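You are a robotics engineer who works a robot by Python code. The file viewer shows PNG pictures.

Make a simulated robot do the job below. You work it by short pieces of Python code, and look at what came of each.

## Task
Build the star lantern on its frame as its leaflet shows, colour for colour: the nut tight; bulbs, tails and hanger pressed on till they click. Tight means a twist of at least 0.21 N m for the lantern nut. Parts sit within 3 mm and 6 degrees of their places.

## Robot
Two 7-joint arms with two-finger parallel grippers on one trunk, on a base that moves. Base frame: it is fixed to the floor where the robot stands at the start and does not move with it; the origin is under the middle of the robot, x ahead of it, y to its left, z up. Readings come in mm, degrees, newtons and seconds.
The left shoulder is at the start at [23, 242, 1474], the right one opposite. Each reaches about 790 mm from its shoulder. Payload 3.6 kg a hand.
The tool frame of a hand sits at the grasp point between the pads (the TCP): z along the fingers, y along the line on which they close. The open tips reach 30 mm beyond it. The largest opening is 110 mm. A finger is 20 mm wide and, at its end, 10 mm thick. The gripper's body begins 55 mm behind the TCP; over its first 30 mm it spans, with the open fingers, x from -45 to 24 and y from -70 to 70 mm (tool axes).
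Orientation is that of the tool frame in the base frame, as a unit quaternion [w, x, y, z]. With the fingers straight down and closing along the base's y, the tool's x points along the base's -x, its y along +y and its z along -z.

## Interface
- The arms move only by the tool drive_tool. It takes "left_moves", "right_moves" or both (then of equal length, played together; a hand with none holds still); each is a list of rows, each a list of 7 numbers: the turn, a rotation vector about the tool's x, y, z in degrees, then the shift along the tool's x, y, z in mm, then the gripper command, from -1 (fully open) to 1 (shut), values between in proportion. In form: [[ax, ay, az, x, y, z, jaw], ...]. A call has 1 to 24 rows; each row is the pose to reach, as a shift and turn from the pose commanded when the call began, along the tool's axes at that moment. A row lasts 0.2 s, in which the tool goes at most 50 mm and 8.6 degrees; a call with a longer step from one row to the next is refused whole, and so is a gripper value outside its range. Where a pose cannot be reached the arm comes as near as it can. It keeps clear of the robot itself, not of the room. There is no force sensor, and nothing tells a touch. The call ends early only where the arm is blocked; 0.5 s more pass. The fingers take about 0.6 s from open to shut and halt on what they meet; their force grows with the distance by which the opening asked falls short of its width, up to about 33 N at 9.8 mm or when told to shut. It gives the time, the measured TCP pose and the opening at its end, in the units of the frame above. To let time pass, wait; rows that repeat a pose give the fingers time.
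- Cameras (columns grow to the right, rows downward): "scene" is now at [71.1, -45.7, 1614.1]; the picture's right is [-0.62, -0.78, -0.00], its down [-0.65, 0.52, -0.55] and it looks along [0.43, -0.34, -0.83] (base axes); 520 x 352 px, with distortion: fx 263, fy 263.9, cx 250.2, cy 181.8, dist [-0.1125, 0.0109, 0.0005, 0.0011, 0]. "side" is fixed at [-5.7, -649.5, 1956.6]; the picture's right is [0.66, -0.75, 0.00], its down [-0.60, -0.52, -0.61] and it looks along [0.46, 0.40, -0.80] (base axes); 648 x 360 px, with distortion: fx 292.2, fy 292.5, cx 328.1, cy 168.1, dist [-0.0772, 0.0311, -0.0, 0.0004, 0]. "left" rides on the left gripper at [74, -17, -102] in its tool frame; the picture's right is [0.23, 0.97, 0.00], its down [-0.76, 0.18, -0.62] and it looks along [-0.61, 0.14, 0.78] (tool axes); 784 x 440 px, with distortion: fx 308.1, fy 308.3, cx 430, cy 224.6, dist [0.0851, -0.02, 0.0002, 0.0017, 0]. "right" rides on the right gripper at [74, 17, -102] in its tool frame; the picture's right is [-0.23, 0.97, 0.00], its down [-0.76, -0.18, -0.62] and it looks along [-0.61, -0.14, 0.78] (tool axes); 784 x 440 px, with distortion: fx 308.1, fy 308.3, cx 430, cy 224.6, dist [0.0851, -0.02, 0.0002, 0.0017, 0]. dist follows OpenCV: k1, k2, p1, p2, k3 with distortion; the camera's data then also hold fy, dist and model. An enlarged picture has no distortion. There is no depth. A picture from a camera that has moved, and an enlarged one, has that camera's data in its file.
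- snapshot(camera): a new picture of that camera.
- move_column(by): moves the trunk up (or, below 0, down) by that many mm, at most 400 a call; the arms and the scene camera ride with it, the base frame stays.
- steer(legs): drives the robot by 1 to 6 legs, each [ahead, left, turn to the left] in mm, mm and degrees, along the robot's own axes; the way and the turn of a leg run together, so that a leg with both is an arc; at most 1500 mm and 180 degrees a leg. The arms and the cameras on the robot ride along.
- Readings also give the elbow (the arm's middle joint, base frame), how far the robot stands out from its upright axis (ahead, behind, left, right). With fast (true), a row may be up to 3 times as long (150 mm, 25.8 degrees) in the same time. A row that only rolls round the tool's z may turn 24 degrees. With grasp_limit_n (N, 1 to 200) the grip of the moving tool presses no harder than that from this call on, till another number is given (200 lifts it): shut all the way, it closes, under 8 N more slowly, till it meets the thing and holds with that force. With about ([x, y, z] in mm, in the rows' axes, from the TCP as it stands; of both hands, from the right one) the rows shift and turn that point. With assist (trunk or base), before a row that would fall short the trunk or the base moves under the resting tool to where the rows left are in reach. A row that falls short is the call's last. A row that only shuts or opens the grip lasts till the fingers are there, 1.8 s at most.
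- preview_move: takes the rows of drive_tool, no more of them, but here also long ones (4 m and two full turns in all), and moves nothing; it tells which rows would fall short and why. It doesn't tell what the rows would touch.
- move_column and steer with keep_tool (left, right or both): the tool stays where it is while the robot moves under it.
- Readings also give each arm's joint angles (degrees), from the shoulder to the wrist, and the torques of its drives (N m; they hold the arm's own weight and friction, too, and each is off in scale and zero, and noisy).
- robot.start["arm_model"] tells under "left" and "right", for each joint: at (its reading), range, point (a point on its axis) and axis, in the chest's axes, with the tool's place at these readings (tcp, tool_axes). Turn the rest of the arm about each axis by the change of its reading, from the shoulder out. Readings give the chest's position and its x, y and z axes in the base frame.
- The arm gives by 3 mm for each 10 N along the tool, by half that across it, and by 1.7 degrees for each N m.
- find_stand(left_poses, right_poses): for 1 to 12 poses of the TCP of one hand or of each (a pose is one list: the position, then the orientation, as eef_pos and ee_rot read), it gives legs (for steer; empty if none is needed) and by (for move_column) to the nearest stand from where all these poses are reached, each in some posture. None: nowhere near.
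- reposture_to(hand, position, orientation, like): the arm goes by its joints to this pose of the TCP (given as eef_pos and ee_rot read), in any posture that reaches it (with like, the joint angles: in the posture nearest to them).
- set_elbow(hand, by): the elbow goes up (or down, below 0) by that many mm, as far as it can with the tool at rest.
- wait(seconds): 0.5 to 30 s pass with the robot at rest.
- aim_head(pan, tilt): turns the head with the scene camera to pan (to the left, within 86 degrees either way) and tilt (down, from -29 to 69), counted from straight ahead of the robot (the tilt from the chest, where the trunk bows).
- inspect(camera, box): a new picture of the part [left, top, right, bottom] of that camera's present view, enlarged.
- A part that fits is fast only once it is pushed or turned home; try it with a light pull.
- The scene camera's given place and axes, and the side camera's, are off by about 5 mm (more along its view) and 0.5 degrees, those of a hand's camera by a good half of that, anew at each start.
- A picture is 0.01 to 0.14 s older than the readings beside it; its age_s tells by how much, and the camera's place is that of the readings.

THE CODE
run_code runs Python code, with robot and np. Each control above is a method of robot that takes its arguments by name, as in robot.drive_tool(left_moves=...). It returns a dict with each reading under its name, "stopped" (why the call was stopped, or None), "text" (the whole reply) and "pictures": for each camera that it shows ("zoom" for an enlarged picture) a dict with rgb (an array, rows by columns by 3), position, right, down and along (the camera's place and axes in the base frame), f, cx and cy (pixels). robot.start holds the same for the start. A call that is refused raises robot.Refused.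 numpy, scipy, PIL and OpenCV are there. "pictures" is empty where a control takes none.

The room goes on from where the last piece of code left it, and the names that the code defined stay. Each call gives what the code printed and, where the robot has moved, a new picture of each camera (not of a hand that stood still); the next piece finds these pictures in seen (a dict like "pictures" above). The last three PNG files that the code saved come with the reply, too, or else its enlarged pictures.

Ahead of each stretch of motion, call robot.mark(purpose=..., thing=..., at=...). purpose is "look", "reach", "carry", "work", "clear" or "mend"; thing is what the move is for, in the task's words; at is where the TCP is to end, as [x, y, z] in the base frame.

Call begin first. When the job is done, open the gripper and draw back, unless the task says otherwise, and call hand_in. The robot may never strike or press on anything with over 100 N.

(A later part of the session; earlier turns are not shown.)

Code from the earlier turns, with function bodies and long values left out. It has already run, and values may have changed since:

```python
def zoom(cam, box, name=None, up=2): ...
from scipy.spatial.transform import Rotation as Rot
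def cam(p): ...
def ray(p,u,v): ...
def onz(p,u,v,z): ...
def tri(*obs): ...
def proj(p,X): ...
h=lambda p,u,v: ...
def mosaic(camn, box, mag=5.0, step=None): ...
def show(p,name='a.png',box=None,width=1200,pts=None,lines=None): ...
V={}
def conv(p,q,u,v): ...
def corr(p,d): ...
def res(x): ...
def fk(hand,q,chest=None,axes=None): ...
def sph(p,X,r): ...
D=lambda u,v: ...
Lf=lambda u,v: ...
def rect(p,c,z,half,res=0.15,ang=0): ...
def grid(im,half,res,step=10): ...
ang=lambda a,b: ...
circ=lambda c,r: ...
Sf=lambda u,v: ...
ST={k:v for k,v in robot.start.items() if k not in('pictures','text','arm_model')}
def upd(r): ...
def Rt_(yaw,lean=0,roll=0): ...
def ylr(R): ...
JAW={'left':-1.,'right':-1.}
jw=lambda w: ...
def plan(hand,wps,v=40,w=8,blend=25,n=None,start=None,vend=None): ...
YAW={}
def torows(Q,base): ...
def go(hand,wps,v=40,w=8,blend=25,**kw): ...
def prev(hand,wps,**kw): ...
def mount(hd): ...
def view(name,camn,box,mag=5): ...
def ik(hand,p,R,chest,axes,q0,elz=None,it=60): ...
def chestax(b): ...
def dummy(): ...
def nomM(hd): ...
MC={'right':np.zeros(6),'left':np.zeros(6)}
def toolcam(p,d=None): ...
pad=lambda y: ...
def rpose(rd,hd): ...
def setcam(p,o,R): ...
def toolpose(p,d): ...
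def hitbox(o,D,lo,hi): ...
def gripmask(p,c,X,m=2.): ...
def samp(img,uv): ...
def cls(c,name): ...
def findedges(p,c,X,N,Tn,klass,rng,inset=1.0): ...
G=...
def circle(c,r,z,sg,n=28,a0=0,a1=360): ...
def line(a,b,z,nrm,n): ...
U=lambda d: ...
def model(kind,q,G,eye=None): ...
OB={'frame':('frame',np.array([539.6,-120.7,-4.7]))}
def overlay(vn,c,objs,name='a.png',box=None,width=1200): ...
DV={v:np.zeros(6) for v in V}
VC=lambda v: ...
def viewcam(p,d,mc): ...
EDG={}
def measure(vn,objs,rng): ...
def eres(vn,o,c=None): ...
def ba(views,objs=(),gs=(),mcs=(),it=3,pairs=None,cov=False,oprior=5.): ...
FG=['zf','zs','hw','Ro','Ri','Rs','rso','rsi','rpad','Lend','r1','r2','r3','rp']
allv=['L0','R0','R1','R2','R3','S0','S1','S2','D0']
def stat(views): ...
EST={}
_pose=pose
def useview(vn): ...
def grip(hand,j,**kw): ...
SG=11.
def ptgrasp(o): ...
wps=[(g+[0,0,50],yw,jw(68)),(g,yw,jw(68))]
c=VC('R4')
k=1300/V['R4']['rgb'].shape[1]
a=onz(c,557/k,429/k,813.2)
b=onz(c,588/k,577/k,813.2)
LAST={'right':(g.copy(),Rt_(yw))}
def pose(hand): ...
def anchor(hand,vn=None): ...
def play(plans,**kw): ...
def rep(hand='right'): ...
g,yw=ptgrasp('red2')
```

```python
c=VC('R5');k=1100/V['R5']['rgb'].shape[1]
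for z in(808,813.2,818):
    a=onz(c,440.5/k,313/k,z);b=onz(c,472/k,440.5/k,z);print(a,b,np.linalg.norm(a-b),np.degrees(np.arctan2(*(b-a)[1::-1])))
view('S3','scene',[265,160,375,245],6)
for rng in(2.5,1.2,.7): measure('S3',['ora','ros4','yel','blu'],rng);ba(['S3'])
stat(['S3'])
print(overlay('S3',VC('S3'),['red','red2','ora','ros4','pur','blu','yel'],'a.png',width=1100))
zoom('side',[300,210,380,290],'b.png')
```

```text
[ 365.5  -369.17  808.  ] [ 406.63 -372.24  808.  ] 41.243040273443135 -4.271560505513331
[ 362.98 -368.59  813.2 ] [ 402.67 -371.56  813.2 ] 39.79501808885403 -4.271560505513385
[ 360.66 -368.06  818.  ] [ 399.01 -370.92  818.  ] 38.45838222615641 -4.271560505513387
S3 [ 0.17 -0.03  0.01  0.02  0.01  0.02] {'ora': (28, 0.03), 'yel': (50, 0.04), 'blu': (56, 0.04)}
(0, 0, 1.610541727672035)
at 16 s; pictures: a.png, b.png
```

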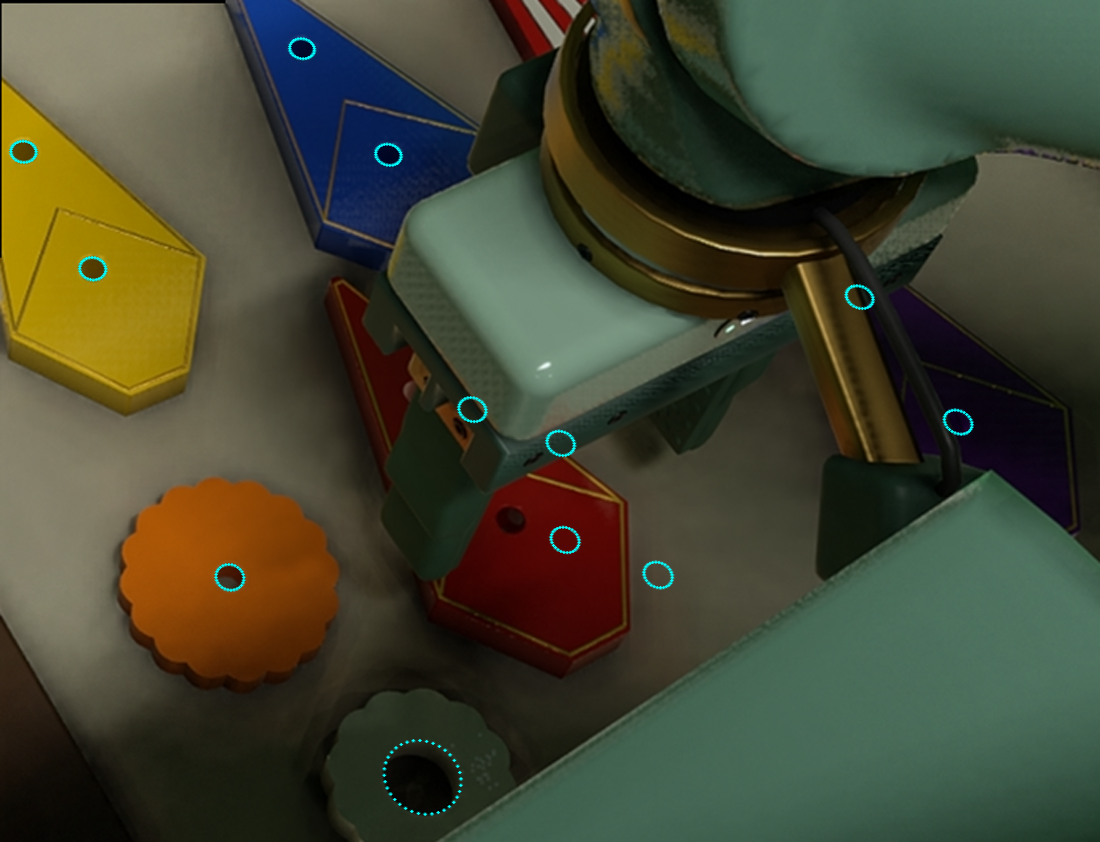

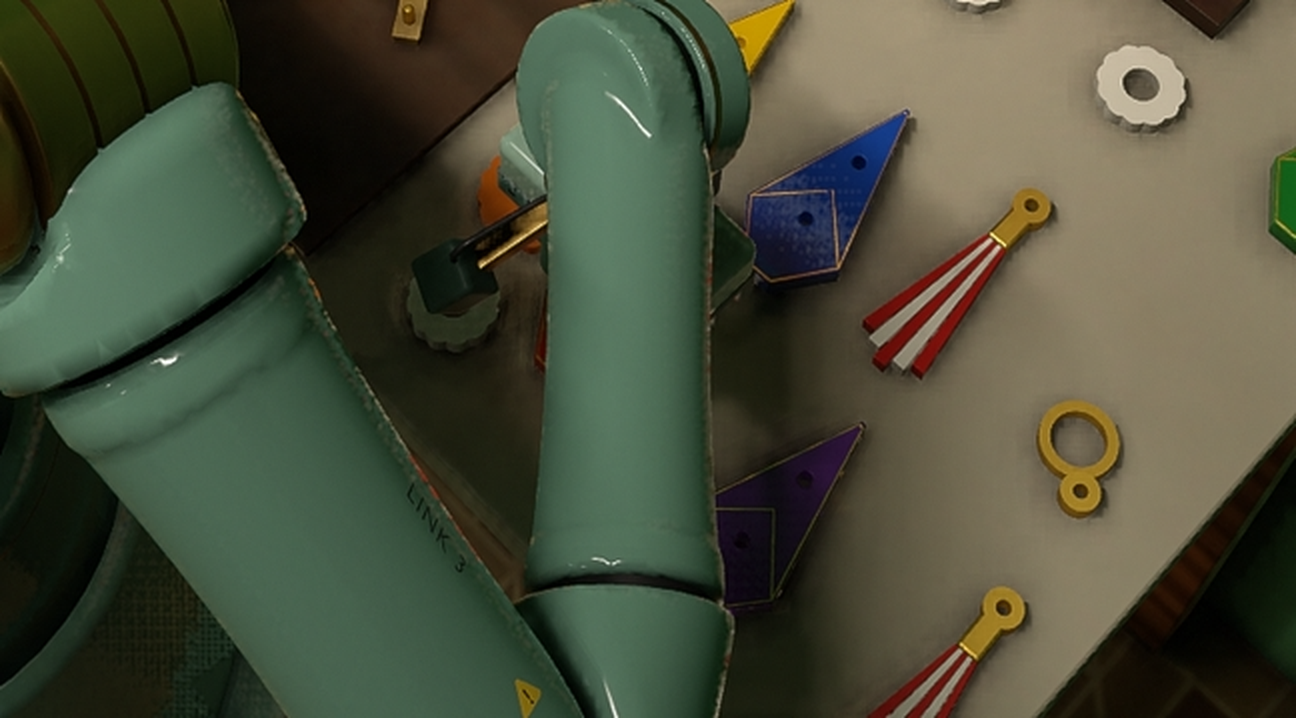

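```python
_model=model
STARS=('red','yel','blu','pur','grn')
G.update(s0=-37.,w0=8.5,s1=-9.2,w1=28.,s2=78.,w2=1.2)
def starpoly(G): return np.array([[G['s0'],G['w0']],[G['s0'],-G['w0']],[G['s1'],-G['w1']],[G['s2'],-G['w2']],[G['s2'],G['w2']],[G['s1'],G['w1']]])
def model(kind,q,G,eye=None):
    if kind not in STARS: return _model(kind,q,G,eye)
    E=[];add=lambda e,k,tag,w=1.:E.append((*e,np.full(len(e[0]),k,object),np.full(len(e[0]),tag,object),np.full(len(e[0]),w)))
    z=q[3] if len(q)>3 else G['zp']; tl=q[4:6] if len(q)>5 else (0,0)
    R=Rot.from_euler('ZYX',[q[2],tl[0],tl[1]],degrees=True).as_matrix();o=np.r_[q[:2],z]
    add(circle([0,0],G['rh'],0,1),kind,'h1');add(circle([G['dh'],0],G['rh'],0,1),kind,'h2')
    Pg=starpoly(G);el=(eye-o)@R if eye is not None else np.array([0,0,1e3])
    for i,n in((0,6),(1,10),(2,24),(4,24),(5,10)):
        a,b=Pg[i],Pg[(i+1)%6];t=(b-a)/np.linalg.norm(b-a);nin=np.array([-t[1],t[0]])
        vis=(el[:2]-a)@nin<0
        add(line(a+2*t,b-2*t,-11.7 if vis else -.3,nin,n),'any','out',.6)
    X,N,T,k,tag,w=[np.concatenate(x) for x in zip(*E)]
    return [X@R.T+o,N@R.T,T@R.T,k,tag,w]
EDG.clear()
old=[o for o in OB if o!='red2'];OB['red3']=('red',np.array([363.,-368.6,-4.3]))
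SEE={v:old for v in allv};SEE['R4']=['red2','ora','ros4','pur','t2'];SEE['R5']=['red3','ora','ros4','pur','blu'];SEE['S3']=['ora','yel','blu']
OB['red2'][1][:]=[352.1,-375.8,-5.0];DV['R5'][:]=0
gs=FG+['zp','rh','dh','zo','zr','rr','zt','reye','s0','w0','s1','w1','s2','w2']
for rng in(1.5,.8):
    for v in SEE: measure(v,SEE[v],rng)
    sd=ba(list(SEE),list(OB),gs,list(MC),it=2,cov=True)
stat(['R0','R3','R4','R5','S2'])
print({g:round(float(G[g]),2) for g in gs}); 
for m in MC: print(m,MC[m],np.array([sd['m',m,i] for i in range(6)]))
for o in OB: print(o,OB[o][1])
overlay('R5',VC('R5'),SEE['R5'],'a.png',width=1100)
```

```text
R0 [ 0.03 -0.13 -0.15  0.02  0.03  0.03] {'red': (93, 0.09), 'pur': (16, 0.05), 'ora': (28, 0.05), 'ros4': (20, 0.04), 't2': (28, 0.03), 'hg': (28, 0.03)}
R3 [ 0.06  1.02  0.09 -0.07  0.04 -0.11] {'red': (78, 0.07), 'blu': (51, 0.03), 'pur': (128, 0.25), 'ora': (28, 0.04), 'ros4': (35, 0.11), 't2': (28, 0.11), 'hg': (28, 0.04)}
R4 [-0.12 -0.09  0.73 -0.09 -0.02  0.07] {'red2': (105, 0.14), 'ora': (28, 0.07), 'ros4': (22, 0.08), 'pur': (37, 0.14)}
R5 [ 0.14 -0.53 -0.79  0.13 -0.15 -0.05] {'red3': (120, 0.13), 'ora': (28, 0.07), 'ros4': (11, 0.06), 'pur': (56, 0.09), 'blu': (15, 0.04)}
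S2 [-0.2  -0.73 -0.42 -0.05  0.03  0.01] {'frame': (697, 0.1), 'red': (107, 0.12), 'yel': (122, 0.08), 'blu': (122, 0.09), 'pur': (115, 0.11), 'grn': (130, 0.13), 'ora': (28, 0.04), 'ros1': (36, 0.06), 'ros2': (36, 0.06), 'ros3': (36, 0.05), 'ros4': (22, 0.08), 't1': (28, 0.07), 't2': (12, 0.36), 'hg': (28, 0.08)}
{'zf': 816.14, 'zs': 829.26, 'hw': 6.96, 'Ro': 112.92, 'Ri': 102.38, 'Rs': 101.43, 'rso': 8.28, 'rsi': 5.49, 'rpad': 14.57, 'Lend': 155.79, 'r1': 49.91, 'r2': 89.85, 'r3': 145.78, 'rp': 2.89, 'zp': 812.16, 'rh': 3.42, 'dh': 39.95, 'zo': 808.25, 'zr': 810.31, 'rr': 8.91, 'zt': 810.1, 'reye': 3.31, 's0': -36.93, 'w0': 8.44, 's1': -9.44, 'w1': 28.32, 's2': 81.24, 'w2': -0.22}
right [ 1.95  0.21  2.86 -0.22 -0.44  0.31] [1.06 1.16 1.18 0.07 0.08 0.09]
left [-0.29 -0.13 -3.67 -0.06  0.14 -0.16] [1.19 1.3  1.3  0.12 0.12 0.13]
scene [ 3.58  3.55  4.78 -0.1   0.25  0.2 ] [1.46 1.41 1.57 0.13 0.14 0.14]
side [ 0.61 -1.85 -2.99 -0.36  0.12  0.11] [1.72 1.82 1.75 0.08 0.09 0.09]
frame [ 541.19 -120.33   -4.75]
red [ 333.43 -388.6    -4.65]
yel [ 476.82 -322.13   -7.65]
blu [ 463.88 -409.41   -2.2 ]
pur [ 324.87 -480.34   -6.74]
grn [ 644.78 -590.76   -5.79]
ora [ 389.2  -301.93]
ros1 [ 632.43 -325.84]
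ros2 [ 629.9  -390.17]
ros3 [ 629.58 -490.7 ]
ros4 [ 324.38 -309.05]
t1 [ 541.06 -486.32]
t2 [ 377.36 -584.16]
hg [ 441.85 -580.9 ]
red2 [ 352.69 -375.23   -4.71]
red3 [ 363.39 -367.95   -4.48]
at 16 s; pictures: a.png
```

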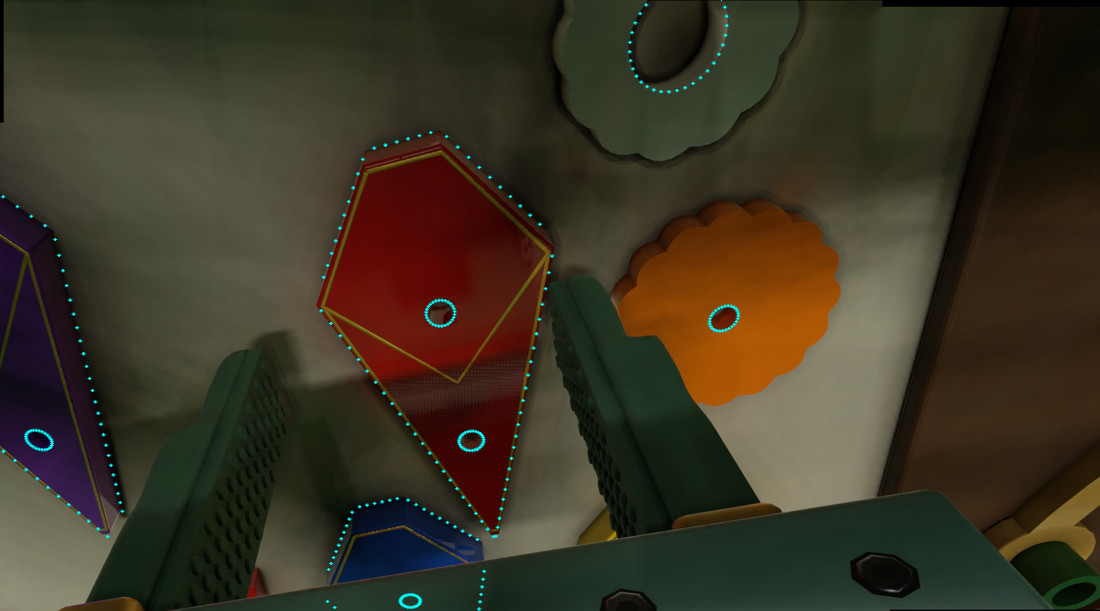

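```python
G['s2']=78.;G['w2']=.8
SG=19.
g,yw=ptgrasp('red3');print(g,yw)
robot.mark(purpose="reach", thing="red star point", at=g.tolist())
go('right',[(g+[0,0,22],yw,jw(53)),(g,yw,jw(53))],v=20,blend=6);rep()
view('R6','right',[230,0,700,280],4)
OB['red4']=('red',OB['red3'][1].copy());SEE['R6']=['red4','ora','ros4','pur']
for rng in(2.,1.,.7): measure('R6',SEE['R6'],rng);ba(['R6'],['red4'])
stat(['R6']);print(OB['red4'])
overlay('R6',VC('R6'),SEE['R6'],'a.png',width=1000)
```

```text
[ 382.33 -369.44  833.16] -4.47501357807155
right t 17.9 pos [ 382.2 -367.3  832.2] ylr [-4.47 -0.23  0.11] dev [-0.13  2.14 -0.96] w 53.1 q [-9.3, 50.0, -15.4, 126.8, 76.5, -111.1, 77.2] tq [4.32, 6.84, 4.78, 3.84, -0.04, 0.1, 0.01] elb [141.9, -528.4, 1039.3] chest z 1247.6
R6 [ 0.32 -1.42  1.25 -0.1  -0.02 -0.03] {'red4': (99, 0.23), 'ora': (28, 0.11)}
('red', array([ 364.23, -369.  ,   -3.75]))
at 18 s; pictures: scene, right, side, a.png
```

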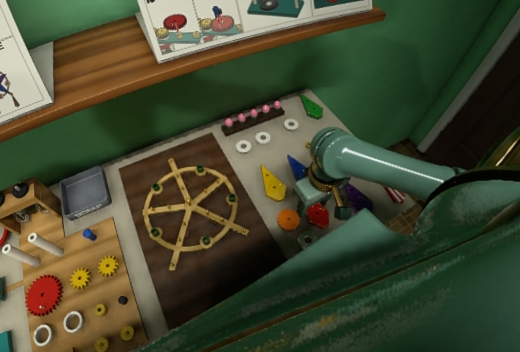

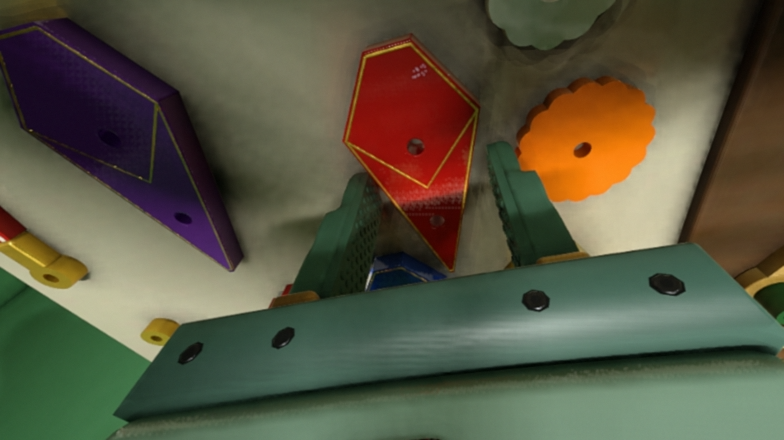

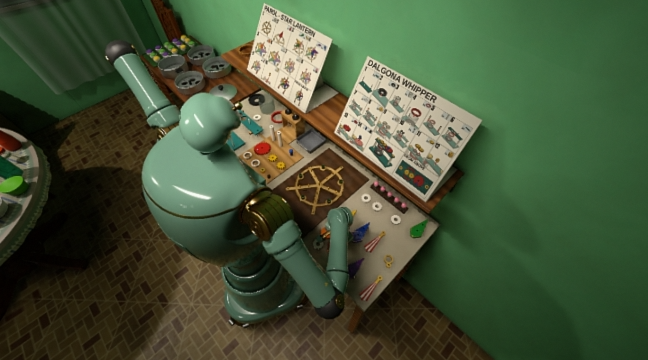

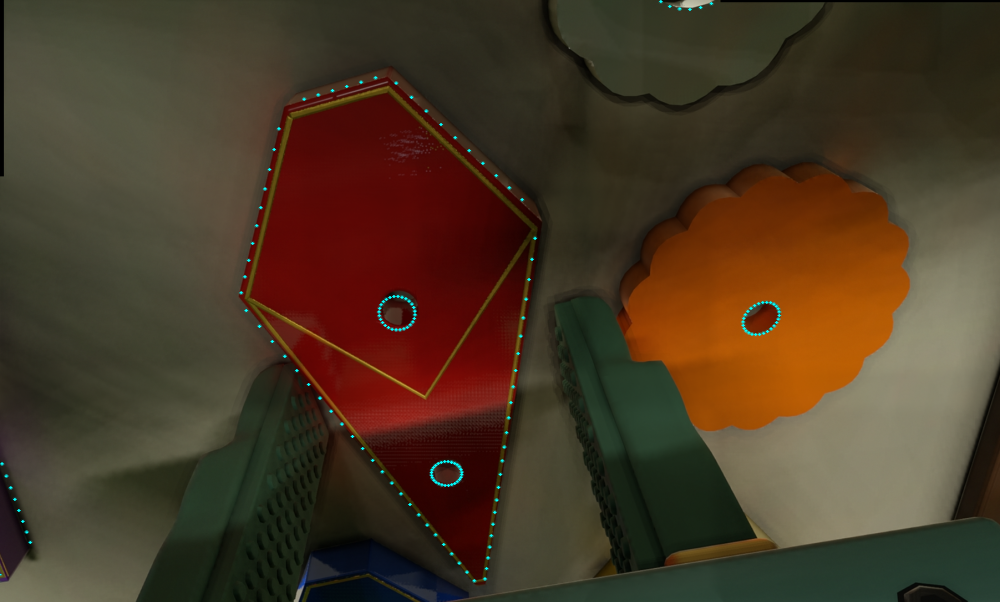

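```python
robot.mark(purpose="reach", thing="red star point", at=g.tolist())
grip('right',1,grasp_limit_n=18);rep()
view('R7','right',[300,15,680,280],4)
show(V['R7'],'a.png',width=900)
```

```text
right t 18.9 pos [ 383.5 -369.7  831.9] ylr [-4.47 -0.    0.  ] dev [ 1.17 -0.26 -1.26] w 43.3 q [-9.9, 49.2, -14.5, 127.0, 76.0, -111.6, 76.8] tq [3.57, 6.72, 4.95, 4.37, -0.06, -0.02, 0.04] elb [141.2, -523.6, 1036.8] chest z 1247.1
at 19 s; pictures: scene, right, side, a.png
```

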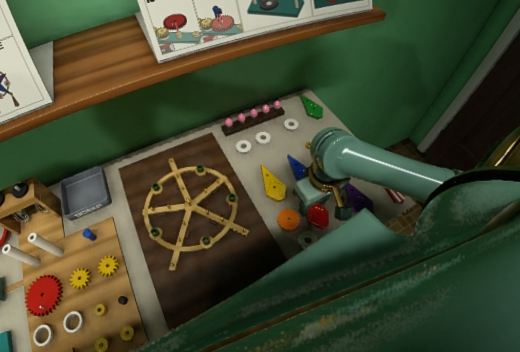

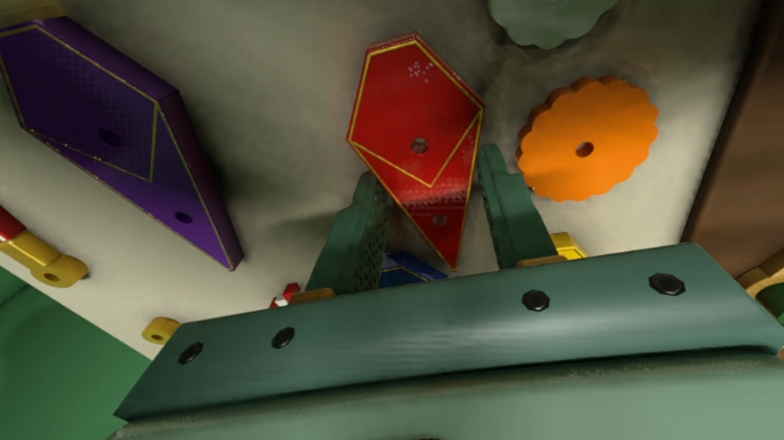

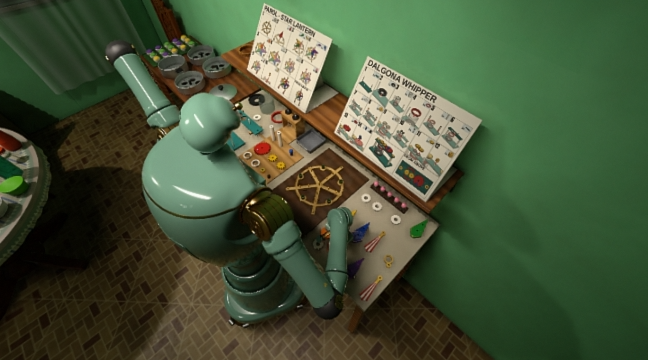

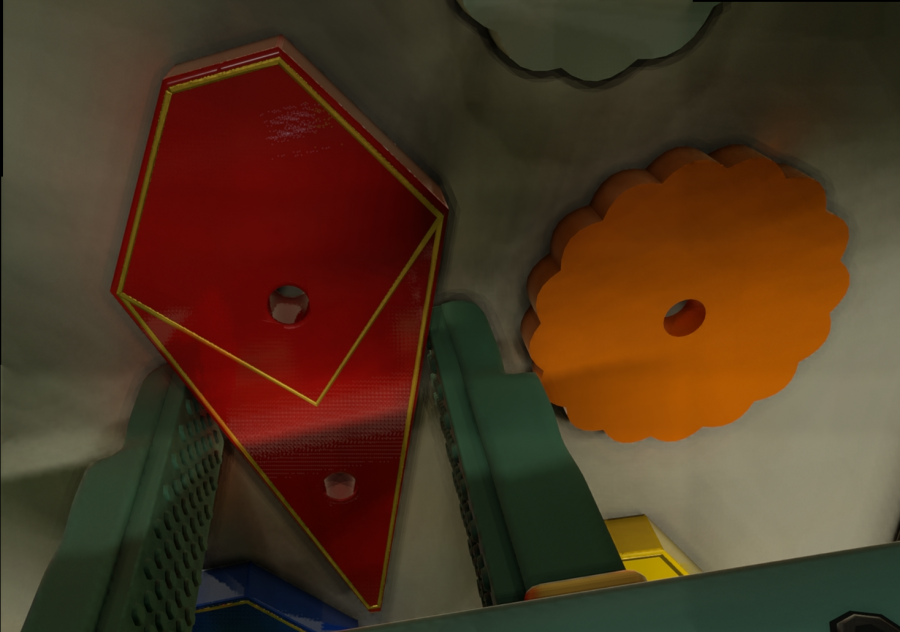

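```python
view('S4','scene',[345,0,400,45],6)
print(show(V['S4'],'a.png',width=800))
c=proj(VC('S0'),[534,-603,1140])[0];print(show(V['S0'],'b.png',[c[0]-110,c[1]-70,c[0]+50,c[1]+60],800))
c=proj(VC('D0'),[534,-603,1140])[0];print(show(V['D0'],'c.png',[c[0]-80,c[1]-70,c[0]+80,c[1]+50],800))
```

```text
(0, 0, 2.0)
(1632, 98, 5.0)
(1414, 866, 5.0)
at 19 s; pictures: a.png, b.png, c.png
```

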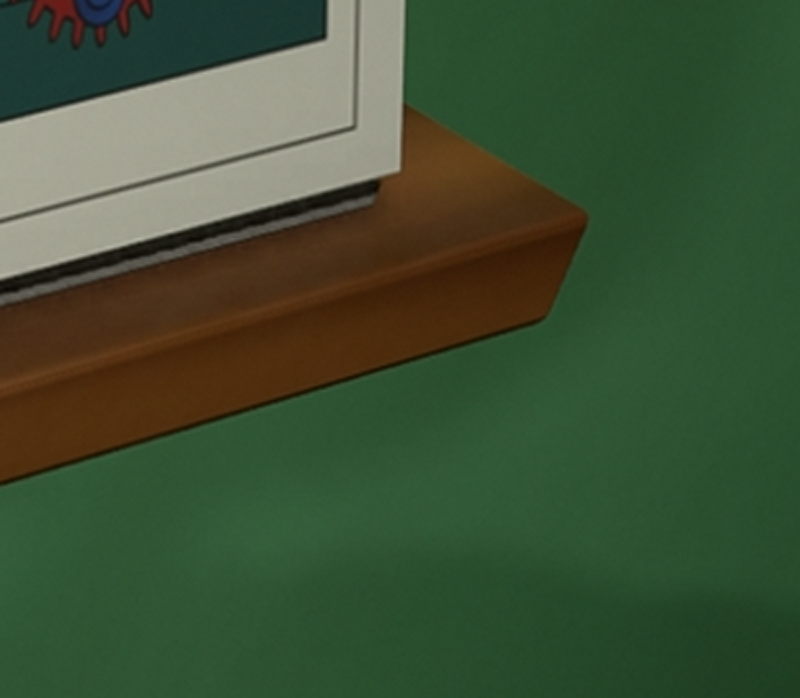

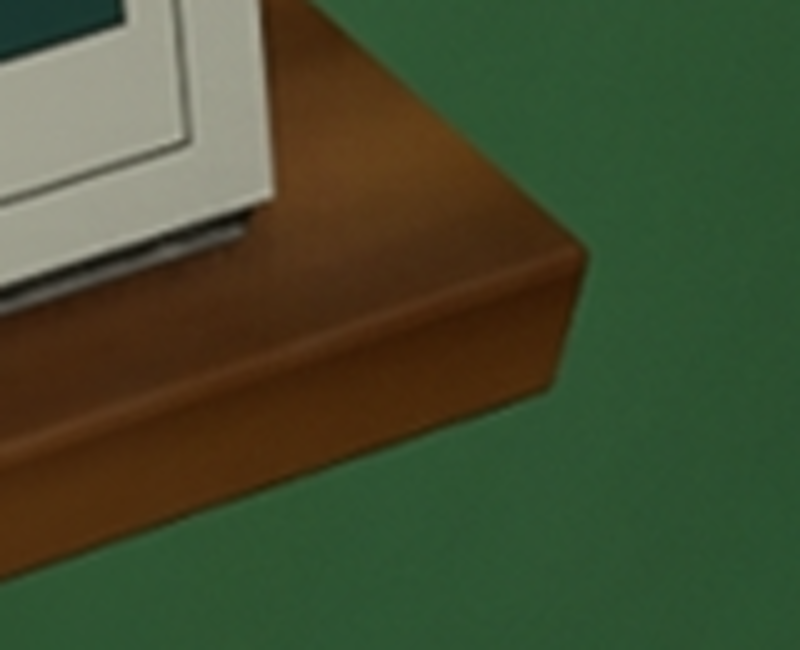

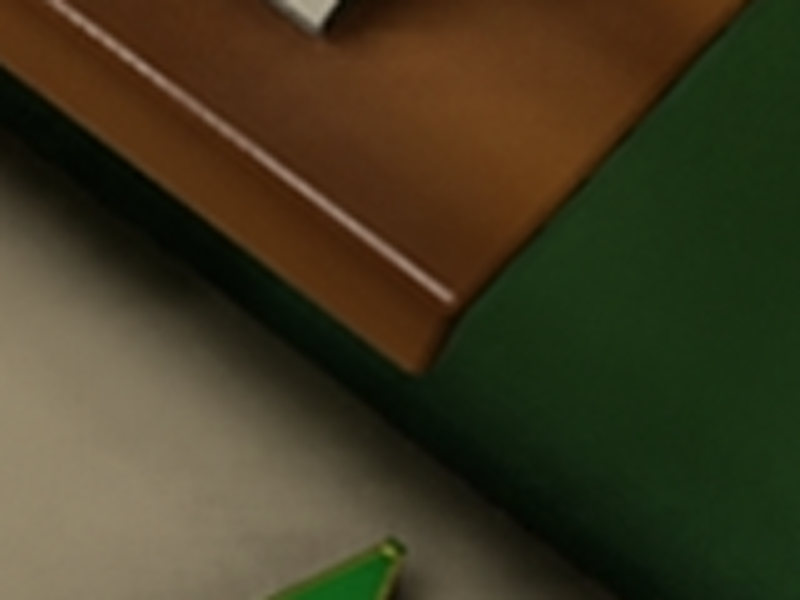

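```python
def px(vn,x0,y0,k,u,v): return (VC(vn),x0+(u+.5)/k-.5,y0+(v+.5)/k-.5)
print(tri(px('S4',0,0,2,586,214),px('S0',1632,98,5,587,255),px('D0',1414,866,5,456,302)))
print(tri(px('S4',0,0,2,546,319),px('S0',1632,98,5,552,389),px('D0',1414,866,5,420,376)))
G.update(a0=-35.5,b0=8.2,a1=-8.7,b1=26.8,a2=76.,b2=.9,av=20.)
def model(kind,q,G,eye=None):
    if kind not in STARS: return _model(kind,q,G,eye)
    E=[];add=lambda e,k,tag,w=1.:E.append((*e,np.full(len(e[0]),k,object),np.full(len(e[0]),tag,object),np.full(len(e[0]),w)))
    z=q[3] if len(q)>3 else G['zp']; tl=q[4:6] if len(q)>5 else (0,0)
    R=Rot.from_euler('ZYX',[q[2],tl[0],tl[1]],degrees=True).as_matrix();o=np.r_[q[:2],z]
    add(circle([0,0],G['rh'],0,1),kind,'h1',.7);add(circle([G['dh'],0],G['rh'],0,1),kind,'h2',.7)
    segs=[((G['a0'],G['b0']),(G['a0'],-G['b0']),7)]
    for sg in(1,-1): segs+=[((G['a0'],sg*G['b0']),(G['a1'],sg*G['b1']),10),((G['a1'],sg*G['b1']),(G['a2'],sg*G['b2']),24),((G['a1'],sg*G['b1']),(G['av'],0),14)]
    for a,b,n in segs:
        a=np.array(a);b=np.array(b);t=(b-a)/np.linalg.norm(b-a)
        add(line(a+(3 if n<12 else 6)*t,b-(3 if n!=24 else 10)*t,G['zw'],[-t[1],t[0]],n),'w'+kind,'wire',1. if kind!='yel' else .6)
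    X,N,T,k,tag,w=[np.concatenate(x) for x in zip(*E)]
    return [X@R.T+o,N@R.T,T@R.T,k,tag,w]
G['zw']=0.1
_findedges=findedges
def findedges(p,c,X,N,Tn,klass,rng,inset=1.0):
    wire=np.array([k[0]=='w' and k[1:] in STARS for k in klass])
    kl=klass.copy();kl[wire]='any'
    e,n,sc,ok=_findedges(p,c,X,N,Tn,kl,rng,inset)
    if wire.any():
        kind=klass[wire][0][1:];img=p['flt'];H,W=img.shape[:2]
        uv=proj(c,X[wire]);nn=n[wire];t=np.c_[-nn[:,1],nn[:,0]];s_=sc[wire]
        o2=(uv[:,0]>8)&(uv[:,0]<W-8)&(uv[:,1]>8)&(uv[:,1]<H-8)&gripmask(p,c,X[wire],1.)&(s_>0)
        uv[~o2]=10;s_=np.abs(s_);o2&=p['valid'][uv[:,1].astype(int),uv[:,0].astype(int)]
        K=41;lin=np.linspace(-1,1,K);rp=np.maximum(rng*s_,2);s=lin[None]*rp[:,None];hwid=np.maximum(.8*s_,1.8)[:,None]
        def prof(s):
            cc=np.sqrt(np.mean([samp(img,uv[:,None]+s[...,None]*nn[:,None]+a*t[:,None]) for a in(-1.5,0,1.5)],0))
            return cc@np.array({'red':(0,1,-1),'pur':(0,1,-1),'blu':(1,0,-1),'grn':(1,0,-1),'yel':(-.6,-.6,1.)}[kind])
        mid=(prof(s-.3*hwid)+prof(s)+prof(s+.3*hwid))/3;lo,hi=prof(s-hwid),prof(s+hwid)
        g=mid-(lo+hi)/2
        i=(g*np.exp(-.5*(lin/1.2)**2))[:,1:-1].argmax(1)+1;a=np.arange(len(uv))
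        for _ in range(3): i=np.clip(i+np.where(g[a,i+1]>g[a,i],1,np.where(g[a,i-1]>g[a,i],-1,0)),1,K-2)
        den=np.minimum(g[a,i-1]-2*g[a,i]+g[a,i+1],-1e-9);d=s[a,i]+np.clip(.5*(g[a,i-1]-g[a,i+1])/den,-1,1)*2*rp/(K-1)
        o2&=(mid[a,i]-np.maximum(lo,hi)[a,i]>.4)&(i>1)&(i<K-2)
        e[wire]=uv+d[:,None]*nn;ok[wire]=o2
    return e,n,sc,ok
EDG.clear()
OB['red4'][1][:]=OB['red3'][1];OB['red5']=('red',OB['red3'][1].copy());SEE['R7']=['red5','ora'];SEE['R6']=['red3','ora','pur'];OB.pop('red4')
# fuse reading and commanded pose as the prior of a free-air view
def fuse(vn,cmd):
    t,R=rpose(V[vn]['read'],V[vn]['cam']);V[vn]['read'][V[vn]['cam']+'_eef_pos']=((t+cmd[0])/2).tolist()
for vn in('R6','R7'): fuse(vn,LAST['right']);DV[vn]=np.zeros(6)
gs=FG+['zp','rh','zo','zr','rr','zt','reye','a0','b0','a1','b1','b2','av','zw'];G['dh']=40.
for rng in(1.5,.8,.6):
    for v in SEE: measure(v,SEE[v],rng)
    sd=ba(list(SEE),list(OB),gs,list(MC),it=2,cov=True)
stat(['L0','R0','R3','R4','R5','R6','R7','S2'])
print({g:round(float(G[g]),2) for g in gs}); 
for m in MC: print(m,MC[m],np.array([sd['m',m,i] for i in range(6)]))
for o in('frame','red3','red5','grn','yel'): print(o,OB[o][1])
overlay('R7',VC('R7'),SEE['R7'],'a.png',width=1000)
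```

```text
(array([ 535.87, -604.78, 1149.38]), [0.27, 0.73, 0.99])
(array([ 535.57, -605.38, 1134.84]), [0.4, 0.33, 0.73])
L0 [-0.08  0.    0.12 -0.01  0.01  0.04] {'frame': (604, 0.09), 'yel': (125, 0.05), 'blu': (159, 0.03), 'grn': (44, 0.02), 'ora': (28, 0.05), 'ros2': (36, 0.05), 'ros3': (36, 0.05), 't1': (28, 0.09)}
R0 [ 0.05 -0.33 -0.02  0.04  0.06  0.06] {'red': (134, 0.07), 'pur': (22, 0.06), 'ora': (28, 0.08), 'ros4': (20, 0.04), 't2': (28, 0.02), 'hg': (28, 0.04)}
R3 [-0.06  0.87  0.15 -0.03  0.04 -0.07] {'red': (108, 0.03), 'blu': (90, 0.02), 'pur': (155, 0.02), 'ora': (28, 0.03), 'ros4': (35, 0.09), 't2': (28, 0.11), 'hg': (28, 0.04)}
R4 [-0.24 -0.1   0.82 -0.13 -0.02  0.06] {'red2': (141, 0.03), 'ora': (28, 0.05), 'ros4': (22, 0.09), 'pur': (55, 0.02)}
R5 [ 0.19 -0.46 -0.9   0.08 -0.11 -0.05] {'red3': (157, 0.03), 'ora': (28, 0.06), 'ros4': (14, 0.08), 'pur': (71, 0.02), 'blu': (13, 0.02)}
R6 [ 0.7  -0.19 -0.13  0.03 -0.01 -0.01] {'red3': (159, 0.03), 'ora': (28, 0.09)}
R7 [ 0.16  0.43 -0.4   0.01 -0.03 -0.01] {'red5': (158, 0.04), 'ora': (28, 0.08)}
S2 [-0.51  0.2   0.17 -0.01  0.06 -0.  ] {'frame': (783, 0.08), 'red': (56, 0.09), 'yel': (71, 0.06), 'blu': (119, 0.07), 'pur': (120, 0.04), 'grn': (98, 0.14), 'ora': (28, 0.09), 'ros1': (36, 0.05), 'ros2': (36, 0.05), 'ros3': (36, 0.04), 'ros4': (22, 0.09), 't1': (28, 0.07), 't2': (12, 0.42), 'hg': (28, 0.08)}
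{'zf': 815.48, 'zs': 829.9, 'hw': 6.97, 'Ro': 113.04, 'Ri': 102.49, 'Rs': 101.98, 'rso': 8.44, 'rsi': 5.39, 'rpad': 14.92, 'Lend': 155.96, 'r1': 49.98, 'r2': 89.98, 'r3': 145.98, 'rp': 2.9, 'zp': 811.64, 'rh': 3.46, 'zo': 807.63, 'zr': 809.68, 'rr': 8.93, 'zt': 809.81, 'reye': 3.31, 'a0': -35.43, 'b0': 8.07, 'a1': -8.73, 'b1': 26.98, 'b2': 1.2, 'av': 20.06, 'zw': 0.05}
right [ 1.83 -0.48  2.97 -0.31 -0.44  0.28] [1.01 1.12 1.17 0.06 0.07 0.08]
left [ 0.57  0.34 -3.49  0.05  0.14 -0.2 ] [1.11 1.26 1.27 0.11 0.12 0.12]
scene [ 2.92  2.45  3.64 -0.21  0.29  0.13] [1.41 1.38 1.47 0.13 0.13 0.14]
side [ 2.41 -0.24 -4.04 -0.3   0.02  0.09] [1.61 1.7  1.45 0.08 0.08 0.09]
frame [ 540.93 -119.76   -4.72]
red3 [ 363.2  -367.96   -4.27]
red5 [ 363.24 -366.81   -4.45]
grn [ 644.9  -590.7    -5.86]
yel [ 476.6  -321.91   -7.53]
at 19 s; pictures: a.png
```

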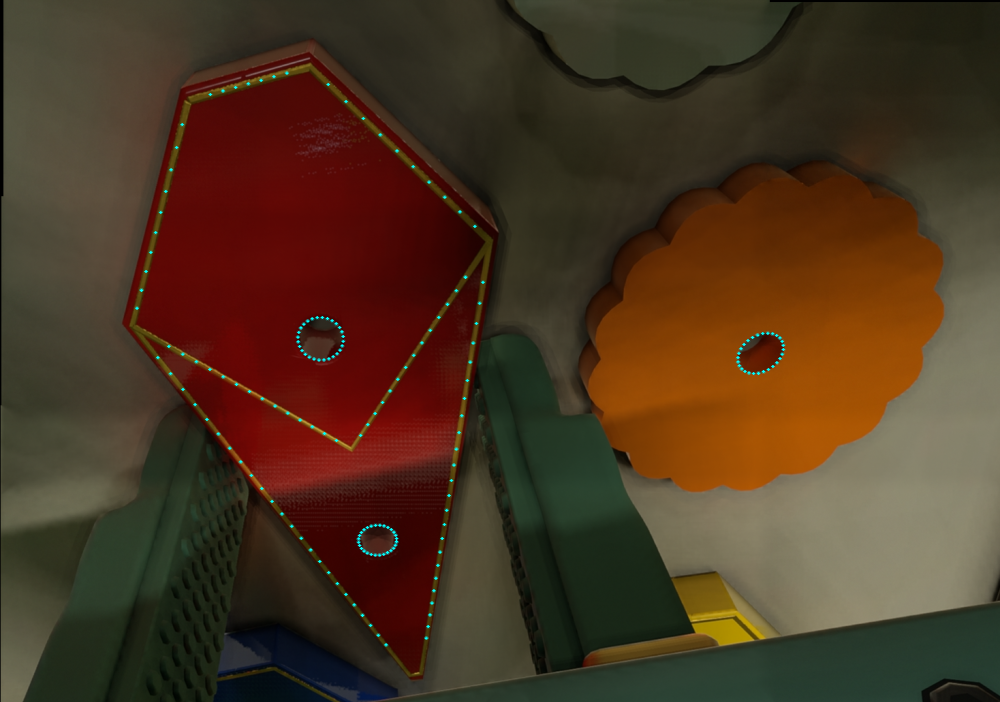

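```python
def inhand(vn,o):
    t,R=toolpose(V[vn],DV[vn]);q=OB[o][1];z=q[3] if len(q)>3 else G[{'ora':'zo','ros':'zr','eye':'zt'}.get(OB[o][0],'zp')]
    tl=q[4:6] if len(q)>5 else(0,0)
    Ro=Rot.from_euler('ZYX',[q[2] if len(q)>2 else 0,tl[0],tl[1]],degrees=True).as_matrix()
    return R.T@(np.r_[q[:2],z]-t),R.T@Ro
def toolfor(ih,pos,yaw):
    Ro=Rot.from_euler('Z',yaw,degrees=True).as_matrix();R=Ro@ih[1].T;return np.array(pos)-R@ih[0],ylr(R)
def spoke(k,r): 
    f=OB['frame'][1];return f[:2]+r*U(f[2]+72*k),f[2]+72*k
_view=view
def view(name,camn,box,mag=5,free=True):
    p=_view(name,camn,box,mag)
    if camn in LAST and free:
        t,R=_pose(camn);OFFS[camn].append(t-LAST[camn][0])
        p['read'][camn+'_eef_pos']=(t*.35+LAST[camn][0]*.65).tolist()
    DV[name]=np.zeros(6);return p
OFFS={'left':[],'right':[]}
def armclear(hand,Q):
    """least gap to the shelf of the wrist ball along a plan"""
    out=[]
    for q in Q:
        W=q[:3]-190*Rt_(*q[3:6])[:,2];u=W[:2]@U(-4.72)
        out.append(np.hypot(max(583.5-u,0),max(1132-W[2],0))-50 if W[2]<1132 else 583.5-u-50)
    return round(min(out),1)
ih=inhand('R7','red5');print(ih[0],ylr(ih[1]@np.diag([-1.,1,-1])) if 0 else Rot.from_matrix(ih[1]@np.diag([-1.,1,-1])).as_rotvec()*57.3)
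c,yk=spoke(0,50);tp,e=toolfor(ih,[*c,G['zf']+12+21],yk);print(tp,e)
p0=pose('right')[0]
wps=[(p0+[0,0,45],None,None),([tp[0]+4,tp[1]-75,tp[2]+5],e[0],None),(tp,e[0],None)]
print(prev('right',wps),armclear('right',plan('right',wps)))
robot.mark(purpose="carry", thing="red star point", at=tp.tolist())
go('right',wps,v=36,blend=25);rep()
view('R8','right',[100,0,784,300],4)
show(V['R8'],'a.png',width=1400)
```

```text
[19.97  0.77 20.49] [ 0.01  0.03 -0.03]
[ 610.58 -126.29  868.98] [-4.75  0.03  0.01]
every row is in reach 17.1
right t 22.2 pos [ 610.6 -127.5  869.9] ylr [-4.81  0.11  0.12] dev [ 0.02 -1.21  0.92] w 43.3 q [45.6, 6.1, -43.6, 76.4, 76.9, -128.4, 92.0] tq [15.47, -2.68, 4.18, 4.42, -0.02, 0.07, 0.02] elb [385.5, -306.0, 1021.2] chest z 1247.0
at 22 s; pictures: scene, right, side, a.png
```

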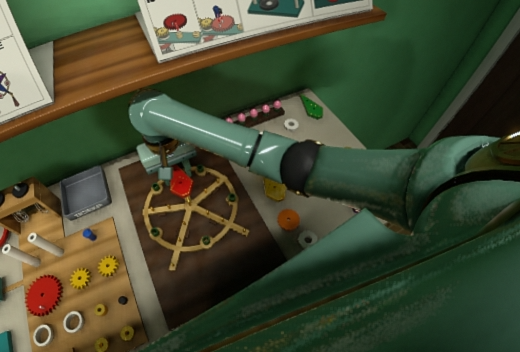

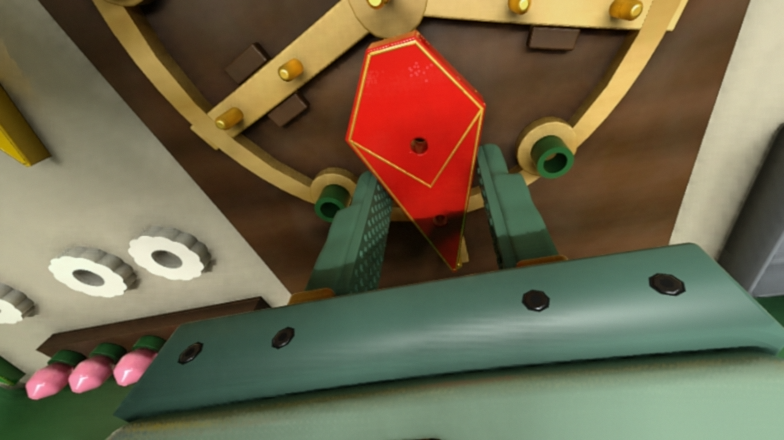

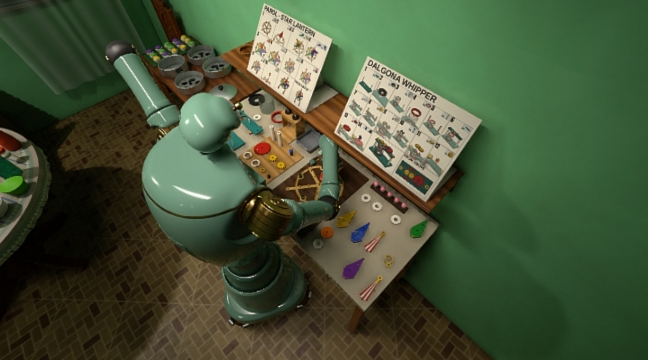

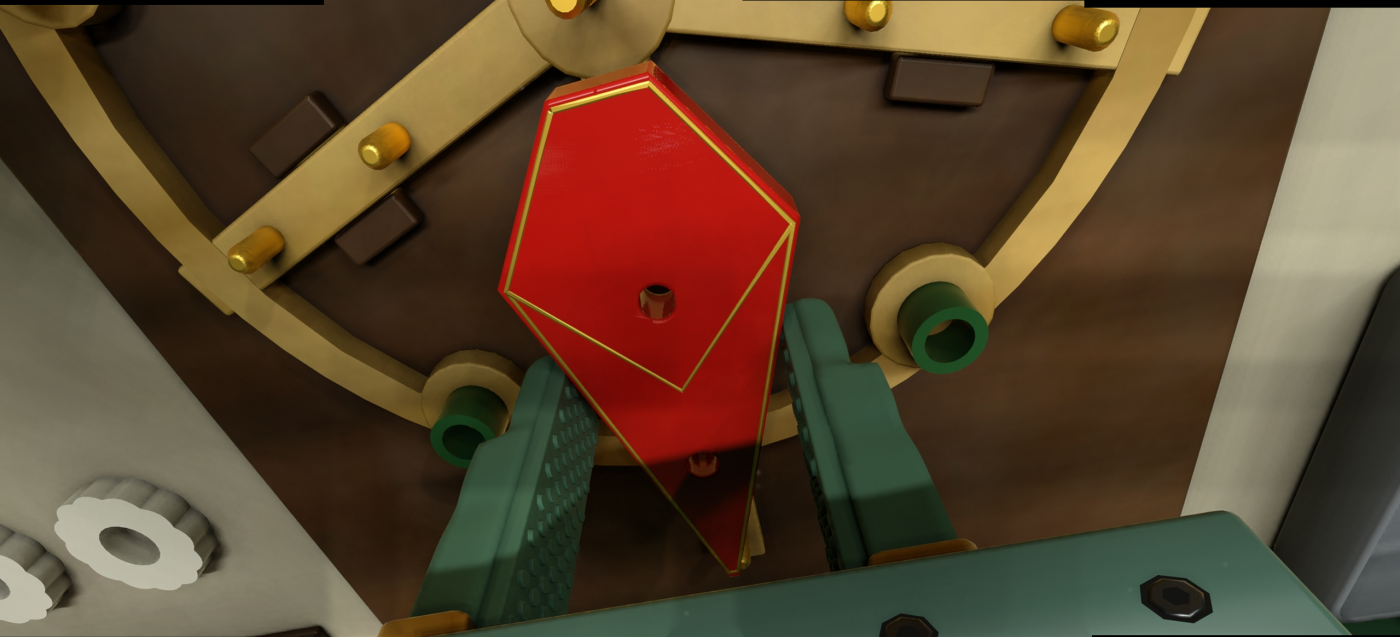

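```python
def held(vn,name,kind,ih,dof=6,rngs=(1.5,.8,.5)):
    t,R=toolpose(V[vn],DV[vn]);p=t+R@ih[0];e=Rot.from_matrix(R@ih[1]).as_euler('ZYX',degrees=True)
    OB[name]=(kind,np.array([p[0],p[1],e[0],p[2],e[1],e[2]][:dof]))
    for rng in rngs:
        measure(vn,[name],rng);ba([],[name],pairs=[(vn,name)],oprior=1.)
    return OB[name][1]
def locate(vn,objs,rngs=(2.5,1.2,.7,.5)):
    SEE[vn]=list(objs)
    for rng in rngs: measure(vn,objs,rng);ba([vn],pairs=[(vn,o) for o in objs if (vn,o) in EDG])
    stat([vn])
locate('R8',['frame','ros1','ros2'])
q=held('R8','h8','red',ih);print(q,spoke(0,50));print(inhand('R8','h8')[0],ih[0]);stat(['R8'])
overlay('R8',VC('R8'),['frame','h8','ros1','ros2'],'a.png',width=1400)
```

```text
R8 [-0.79  0.78 -0.23  0.01 -0.02 -0.05] {'frame': (201, 0.09), 'ros1': (36, 0.03)}
[ 590.01 -123.44   -4.81  848.61   -0.2     0.33] (array([ 590.76, -123.87]), np.float64(-4.718761745097427))
[19.97  0.76 20.42] [19.97  0.77 20.49]
R8 [-0.79  0.78 -0.23  0.01 -0.02 -0.05] {'frame': (201, 0.09), 'ros1': (36, 0.03), 'h8': (154, 0.02)}
at 22 s; pictures: a.png
```

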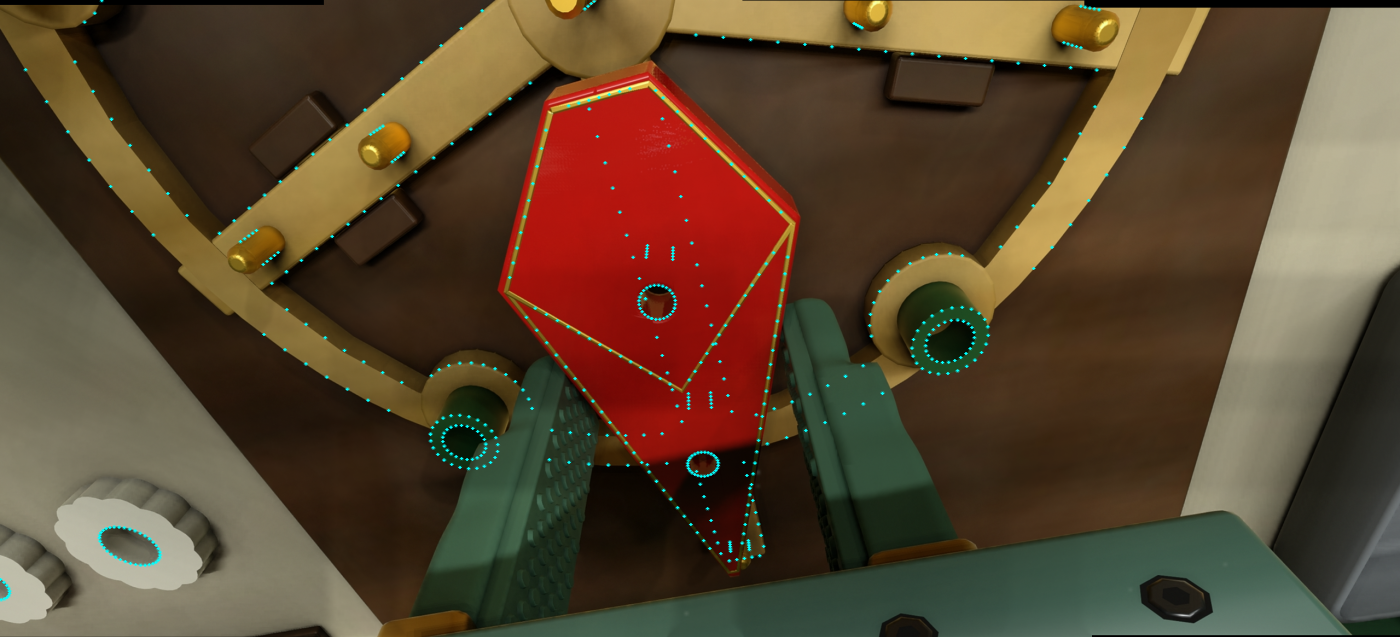

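```python
def seat(hand,vn,o,pos,yaw,top,v=14,**kw):
    """bring held object o (seen in vn) over pos at once, then straight down till its top is at 'top'"""
    anchor(hand,vn);ih=inhand(vn,o);p0,R0=pose(hand);q=OB[o][1]
    e0=ylr(R0);e0[0]+=360*round((YAW[hand]-e0[0])/360)
    dy=0 if yaw is None else (yaw-q[2]+180)%360-180
    e=e0+[dy,0,0];tp=np.r_[pos,top]-Rt_(*e)@ih[0]
    mid=tp.copy();mid[2]=p0[2]-1.5
    print('shift',tp-p0,'dyaw',round(dy,2))
    go(hand,[(mid,e,None),(tp,e,None)],v=v,blend=1,**kw);rep(hand);return tp
c,yk=spoke(0,50)
robot.mark(purpose="carry", thing="red star point", at=[610.6,-126,848])
seat('right','R8','h8',c,yk,G['zf']+12.3)
view('R9','right',[230,0,680,280],3,free=False)
locate('R9',['frame']);print(held('R9','h9','red',inhand('R8','h8')),inhand('R9','h9')[0])
overlay('R9',VC('R9'),['frame','h9'],'a.png',width=900)
```

```text
shift [  0.75  -0.4  -20.83] dyaw 0.09
right t 23.5 pos [ 612.1 -125.8  849. ] ylr [-4.7   0.11  0.12] dev [1.55 0.53 0.75] w 43.3 q [45.1, 5.6, -44.5, 72.7, 72.7, -122.5, 87.4] tq [14.48, -2.44, 3.09, 4.08, 0.05, 0.22, -0.01] elb [383.0, -299.8, 1017.9] chest z 1247.1
R9 [-0.91 -0.05 -0.9   0.01  0.07 -0.13] {'frame': (157, 0.11)}
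[ 591.16 -123.36   -4.78  827.75    0.05    0.16] [20.19  0.75 20.33]
at 23 s; pictures: scene, right, side, a.png
```

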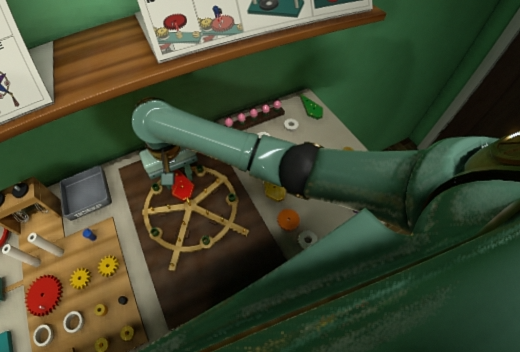

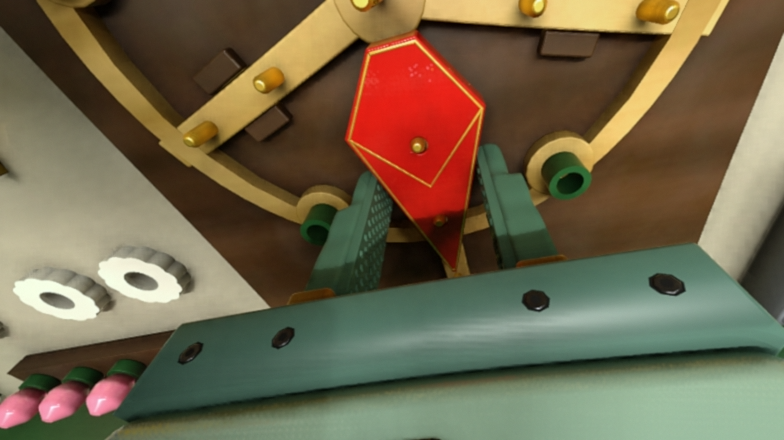

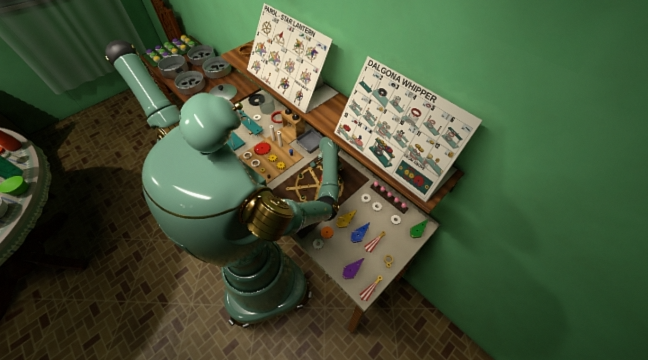

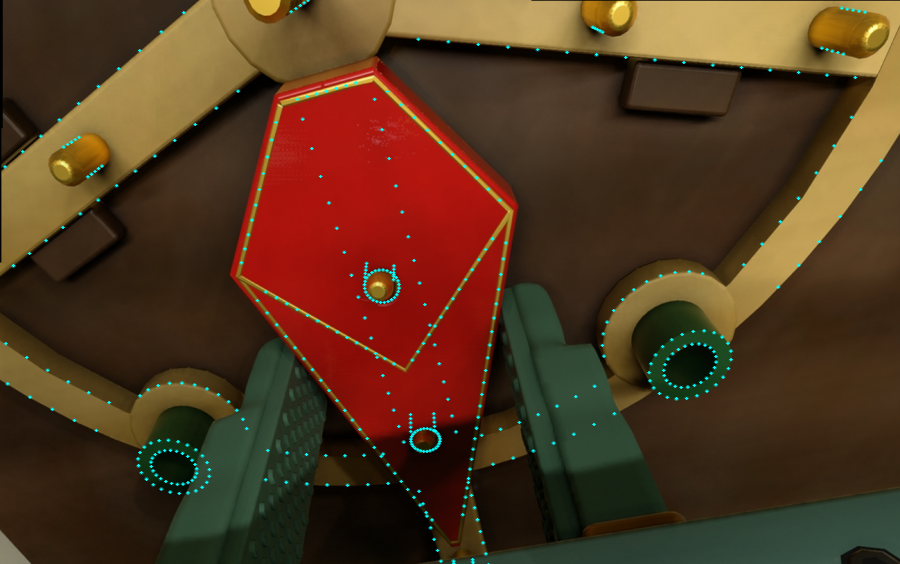

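```python
view('D2','side',[425,160,470,205],6)
V['D2']['rgb']=np.clip(V['D2']['rgb'].astype(float)*2.2,0,255).astype(np.uint8)
print(show(V['D2'],'a.png',width=900))
view('S5','scene',[230,20,400,130],4)
V['S5']['rgb']=np.clip(V['S5']['rgb'].astype(float)*1.6,0,255).astype(np.uint8)
print(show(V['S5'],'b.png',width=900))
```

```text
(0, 0, 3.2142857142857144)
(0, 0, 1.2178619756427604)
at 23 s; pictures: a.png, b.png
```

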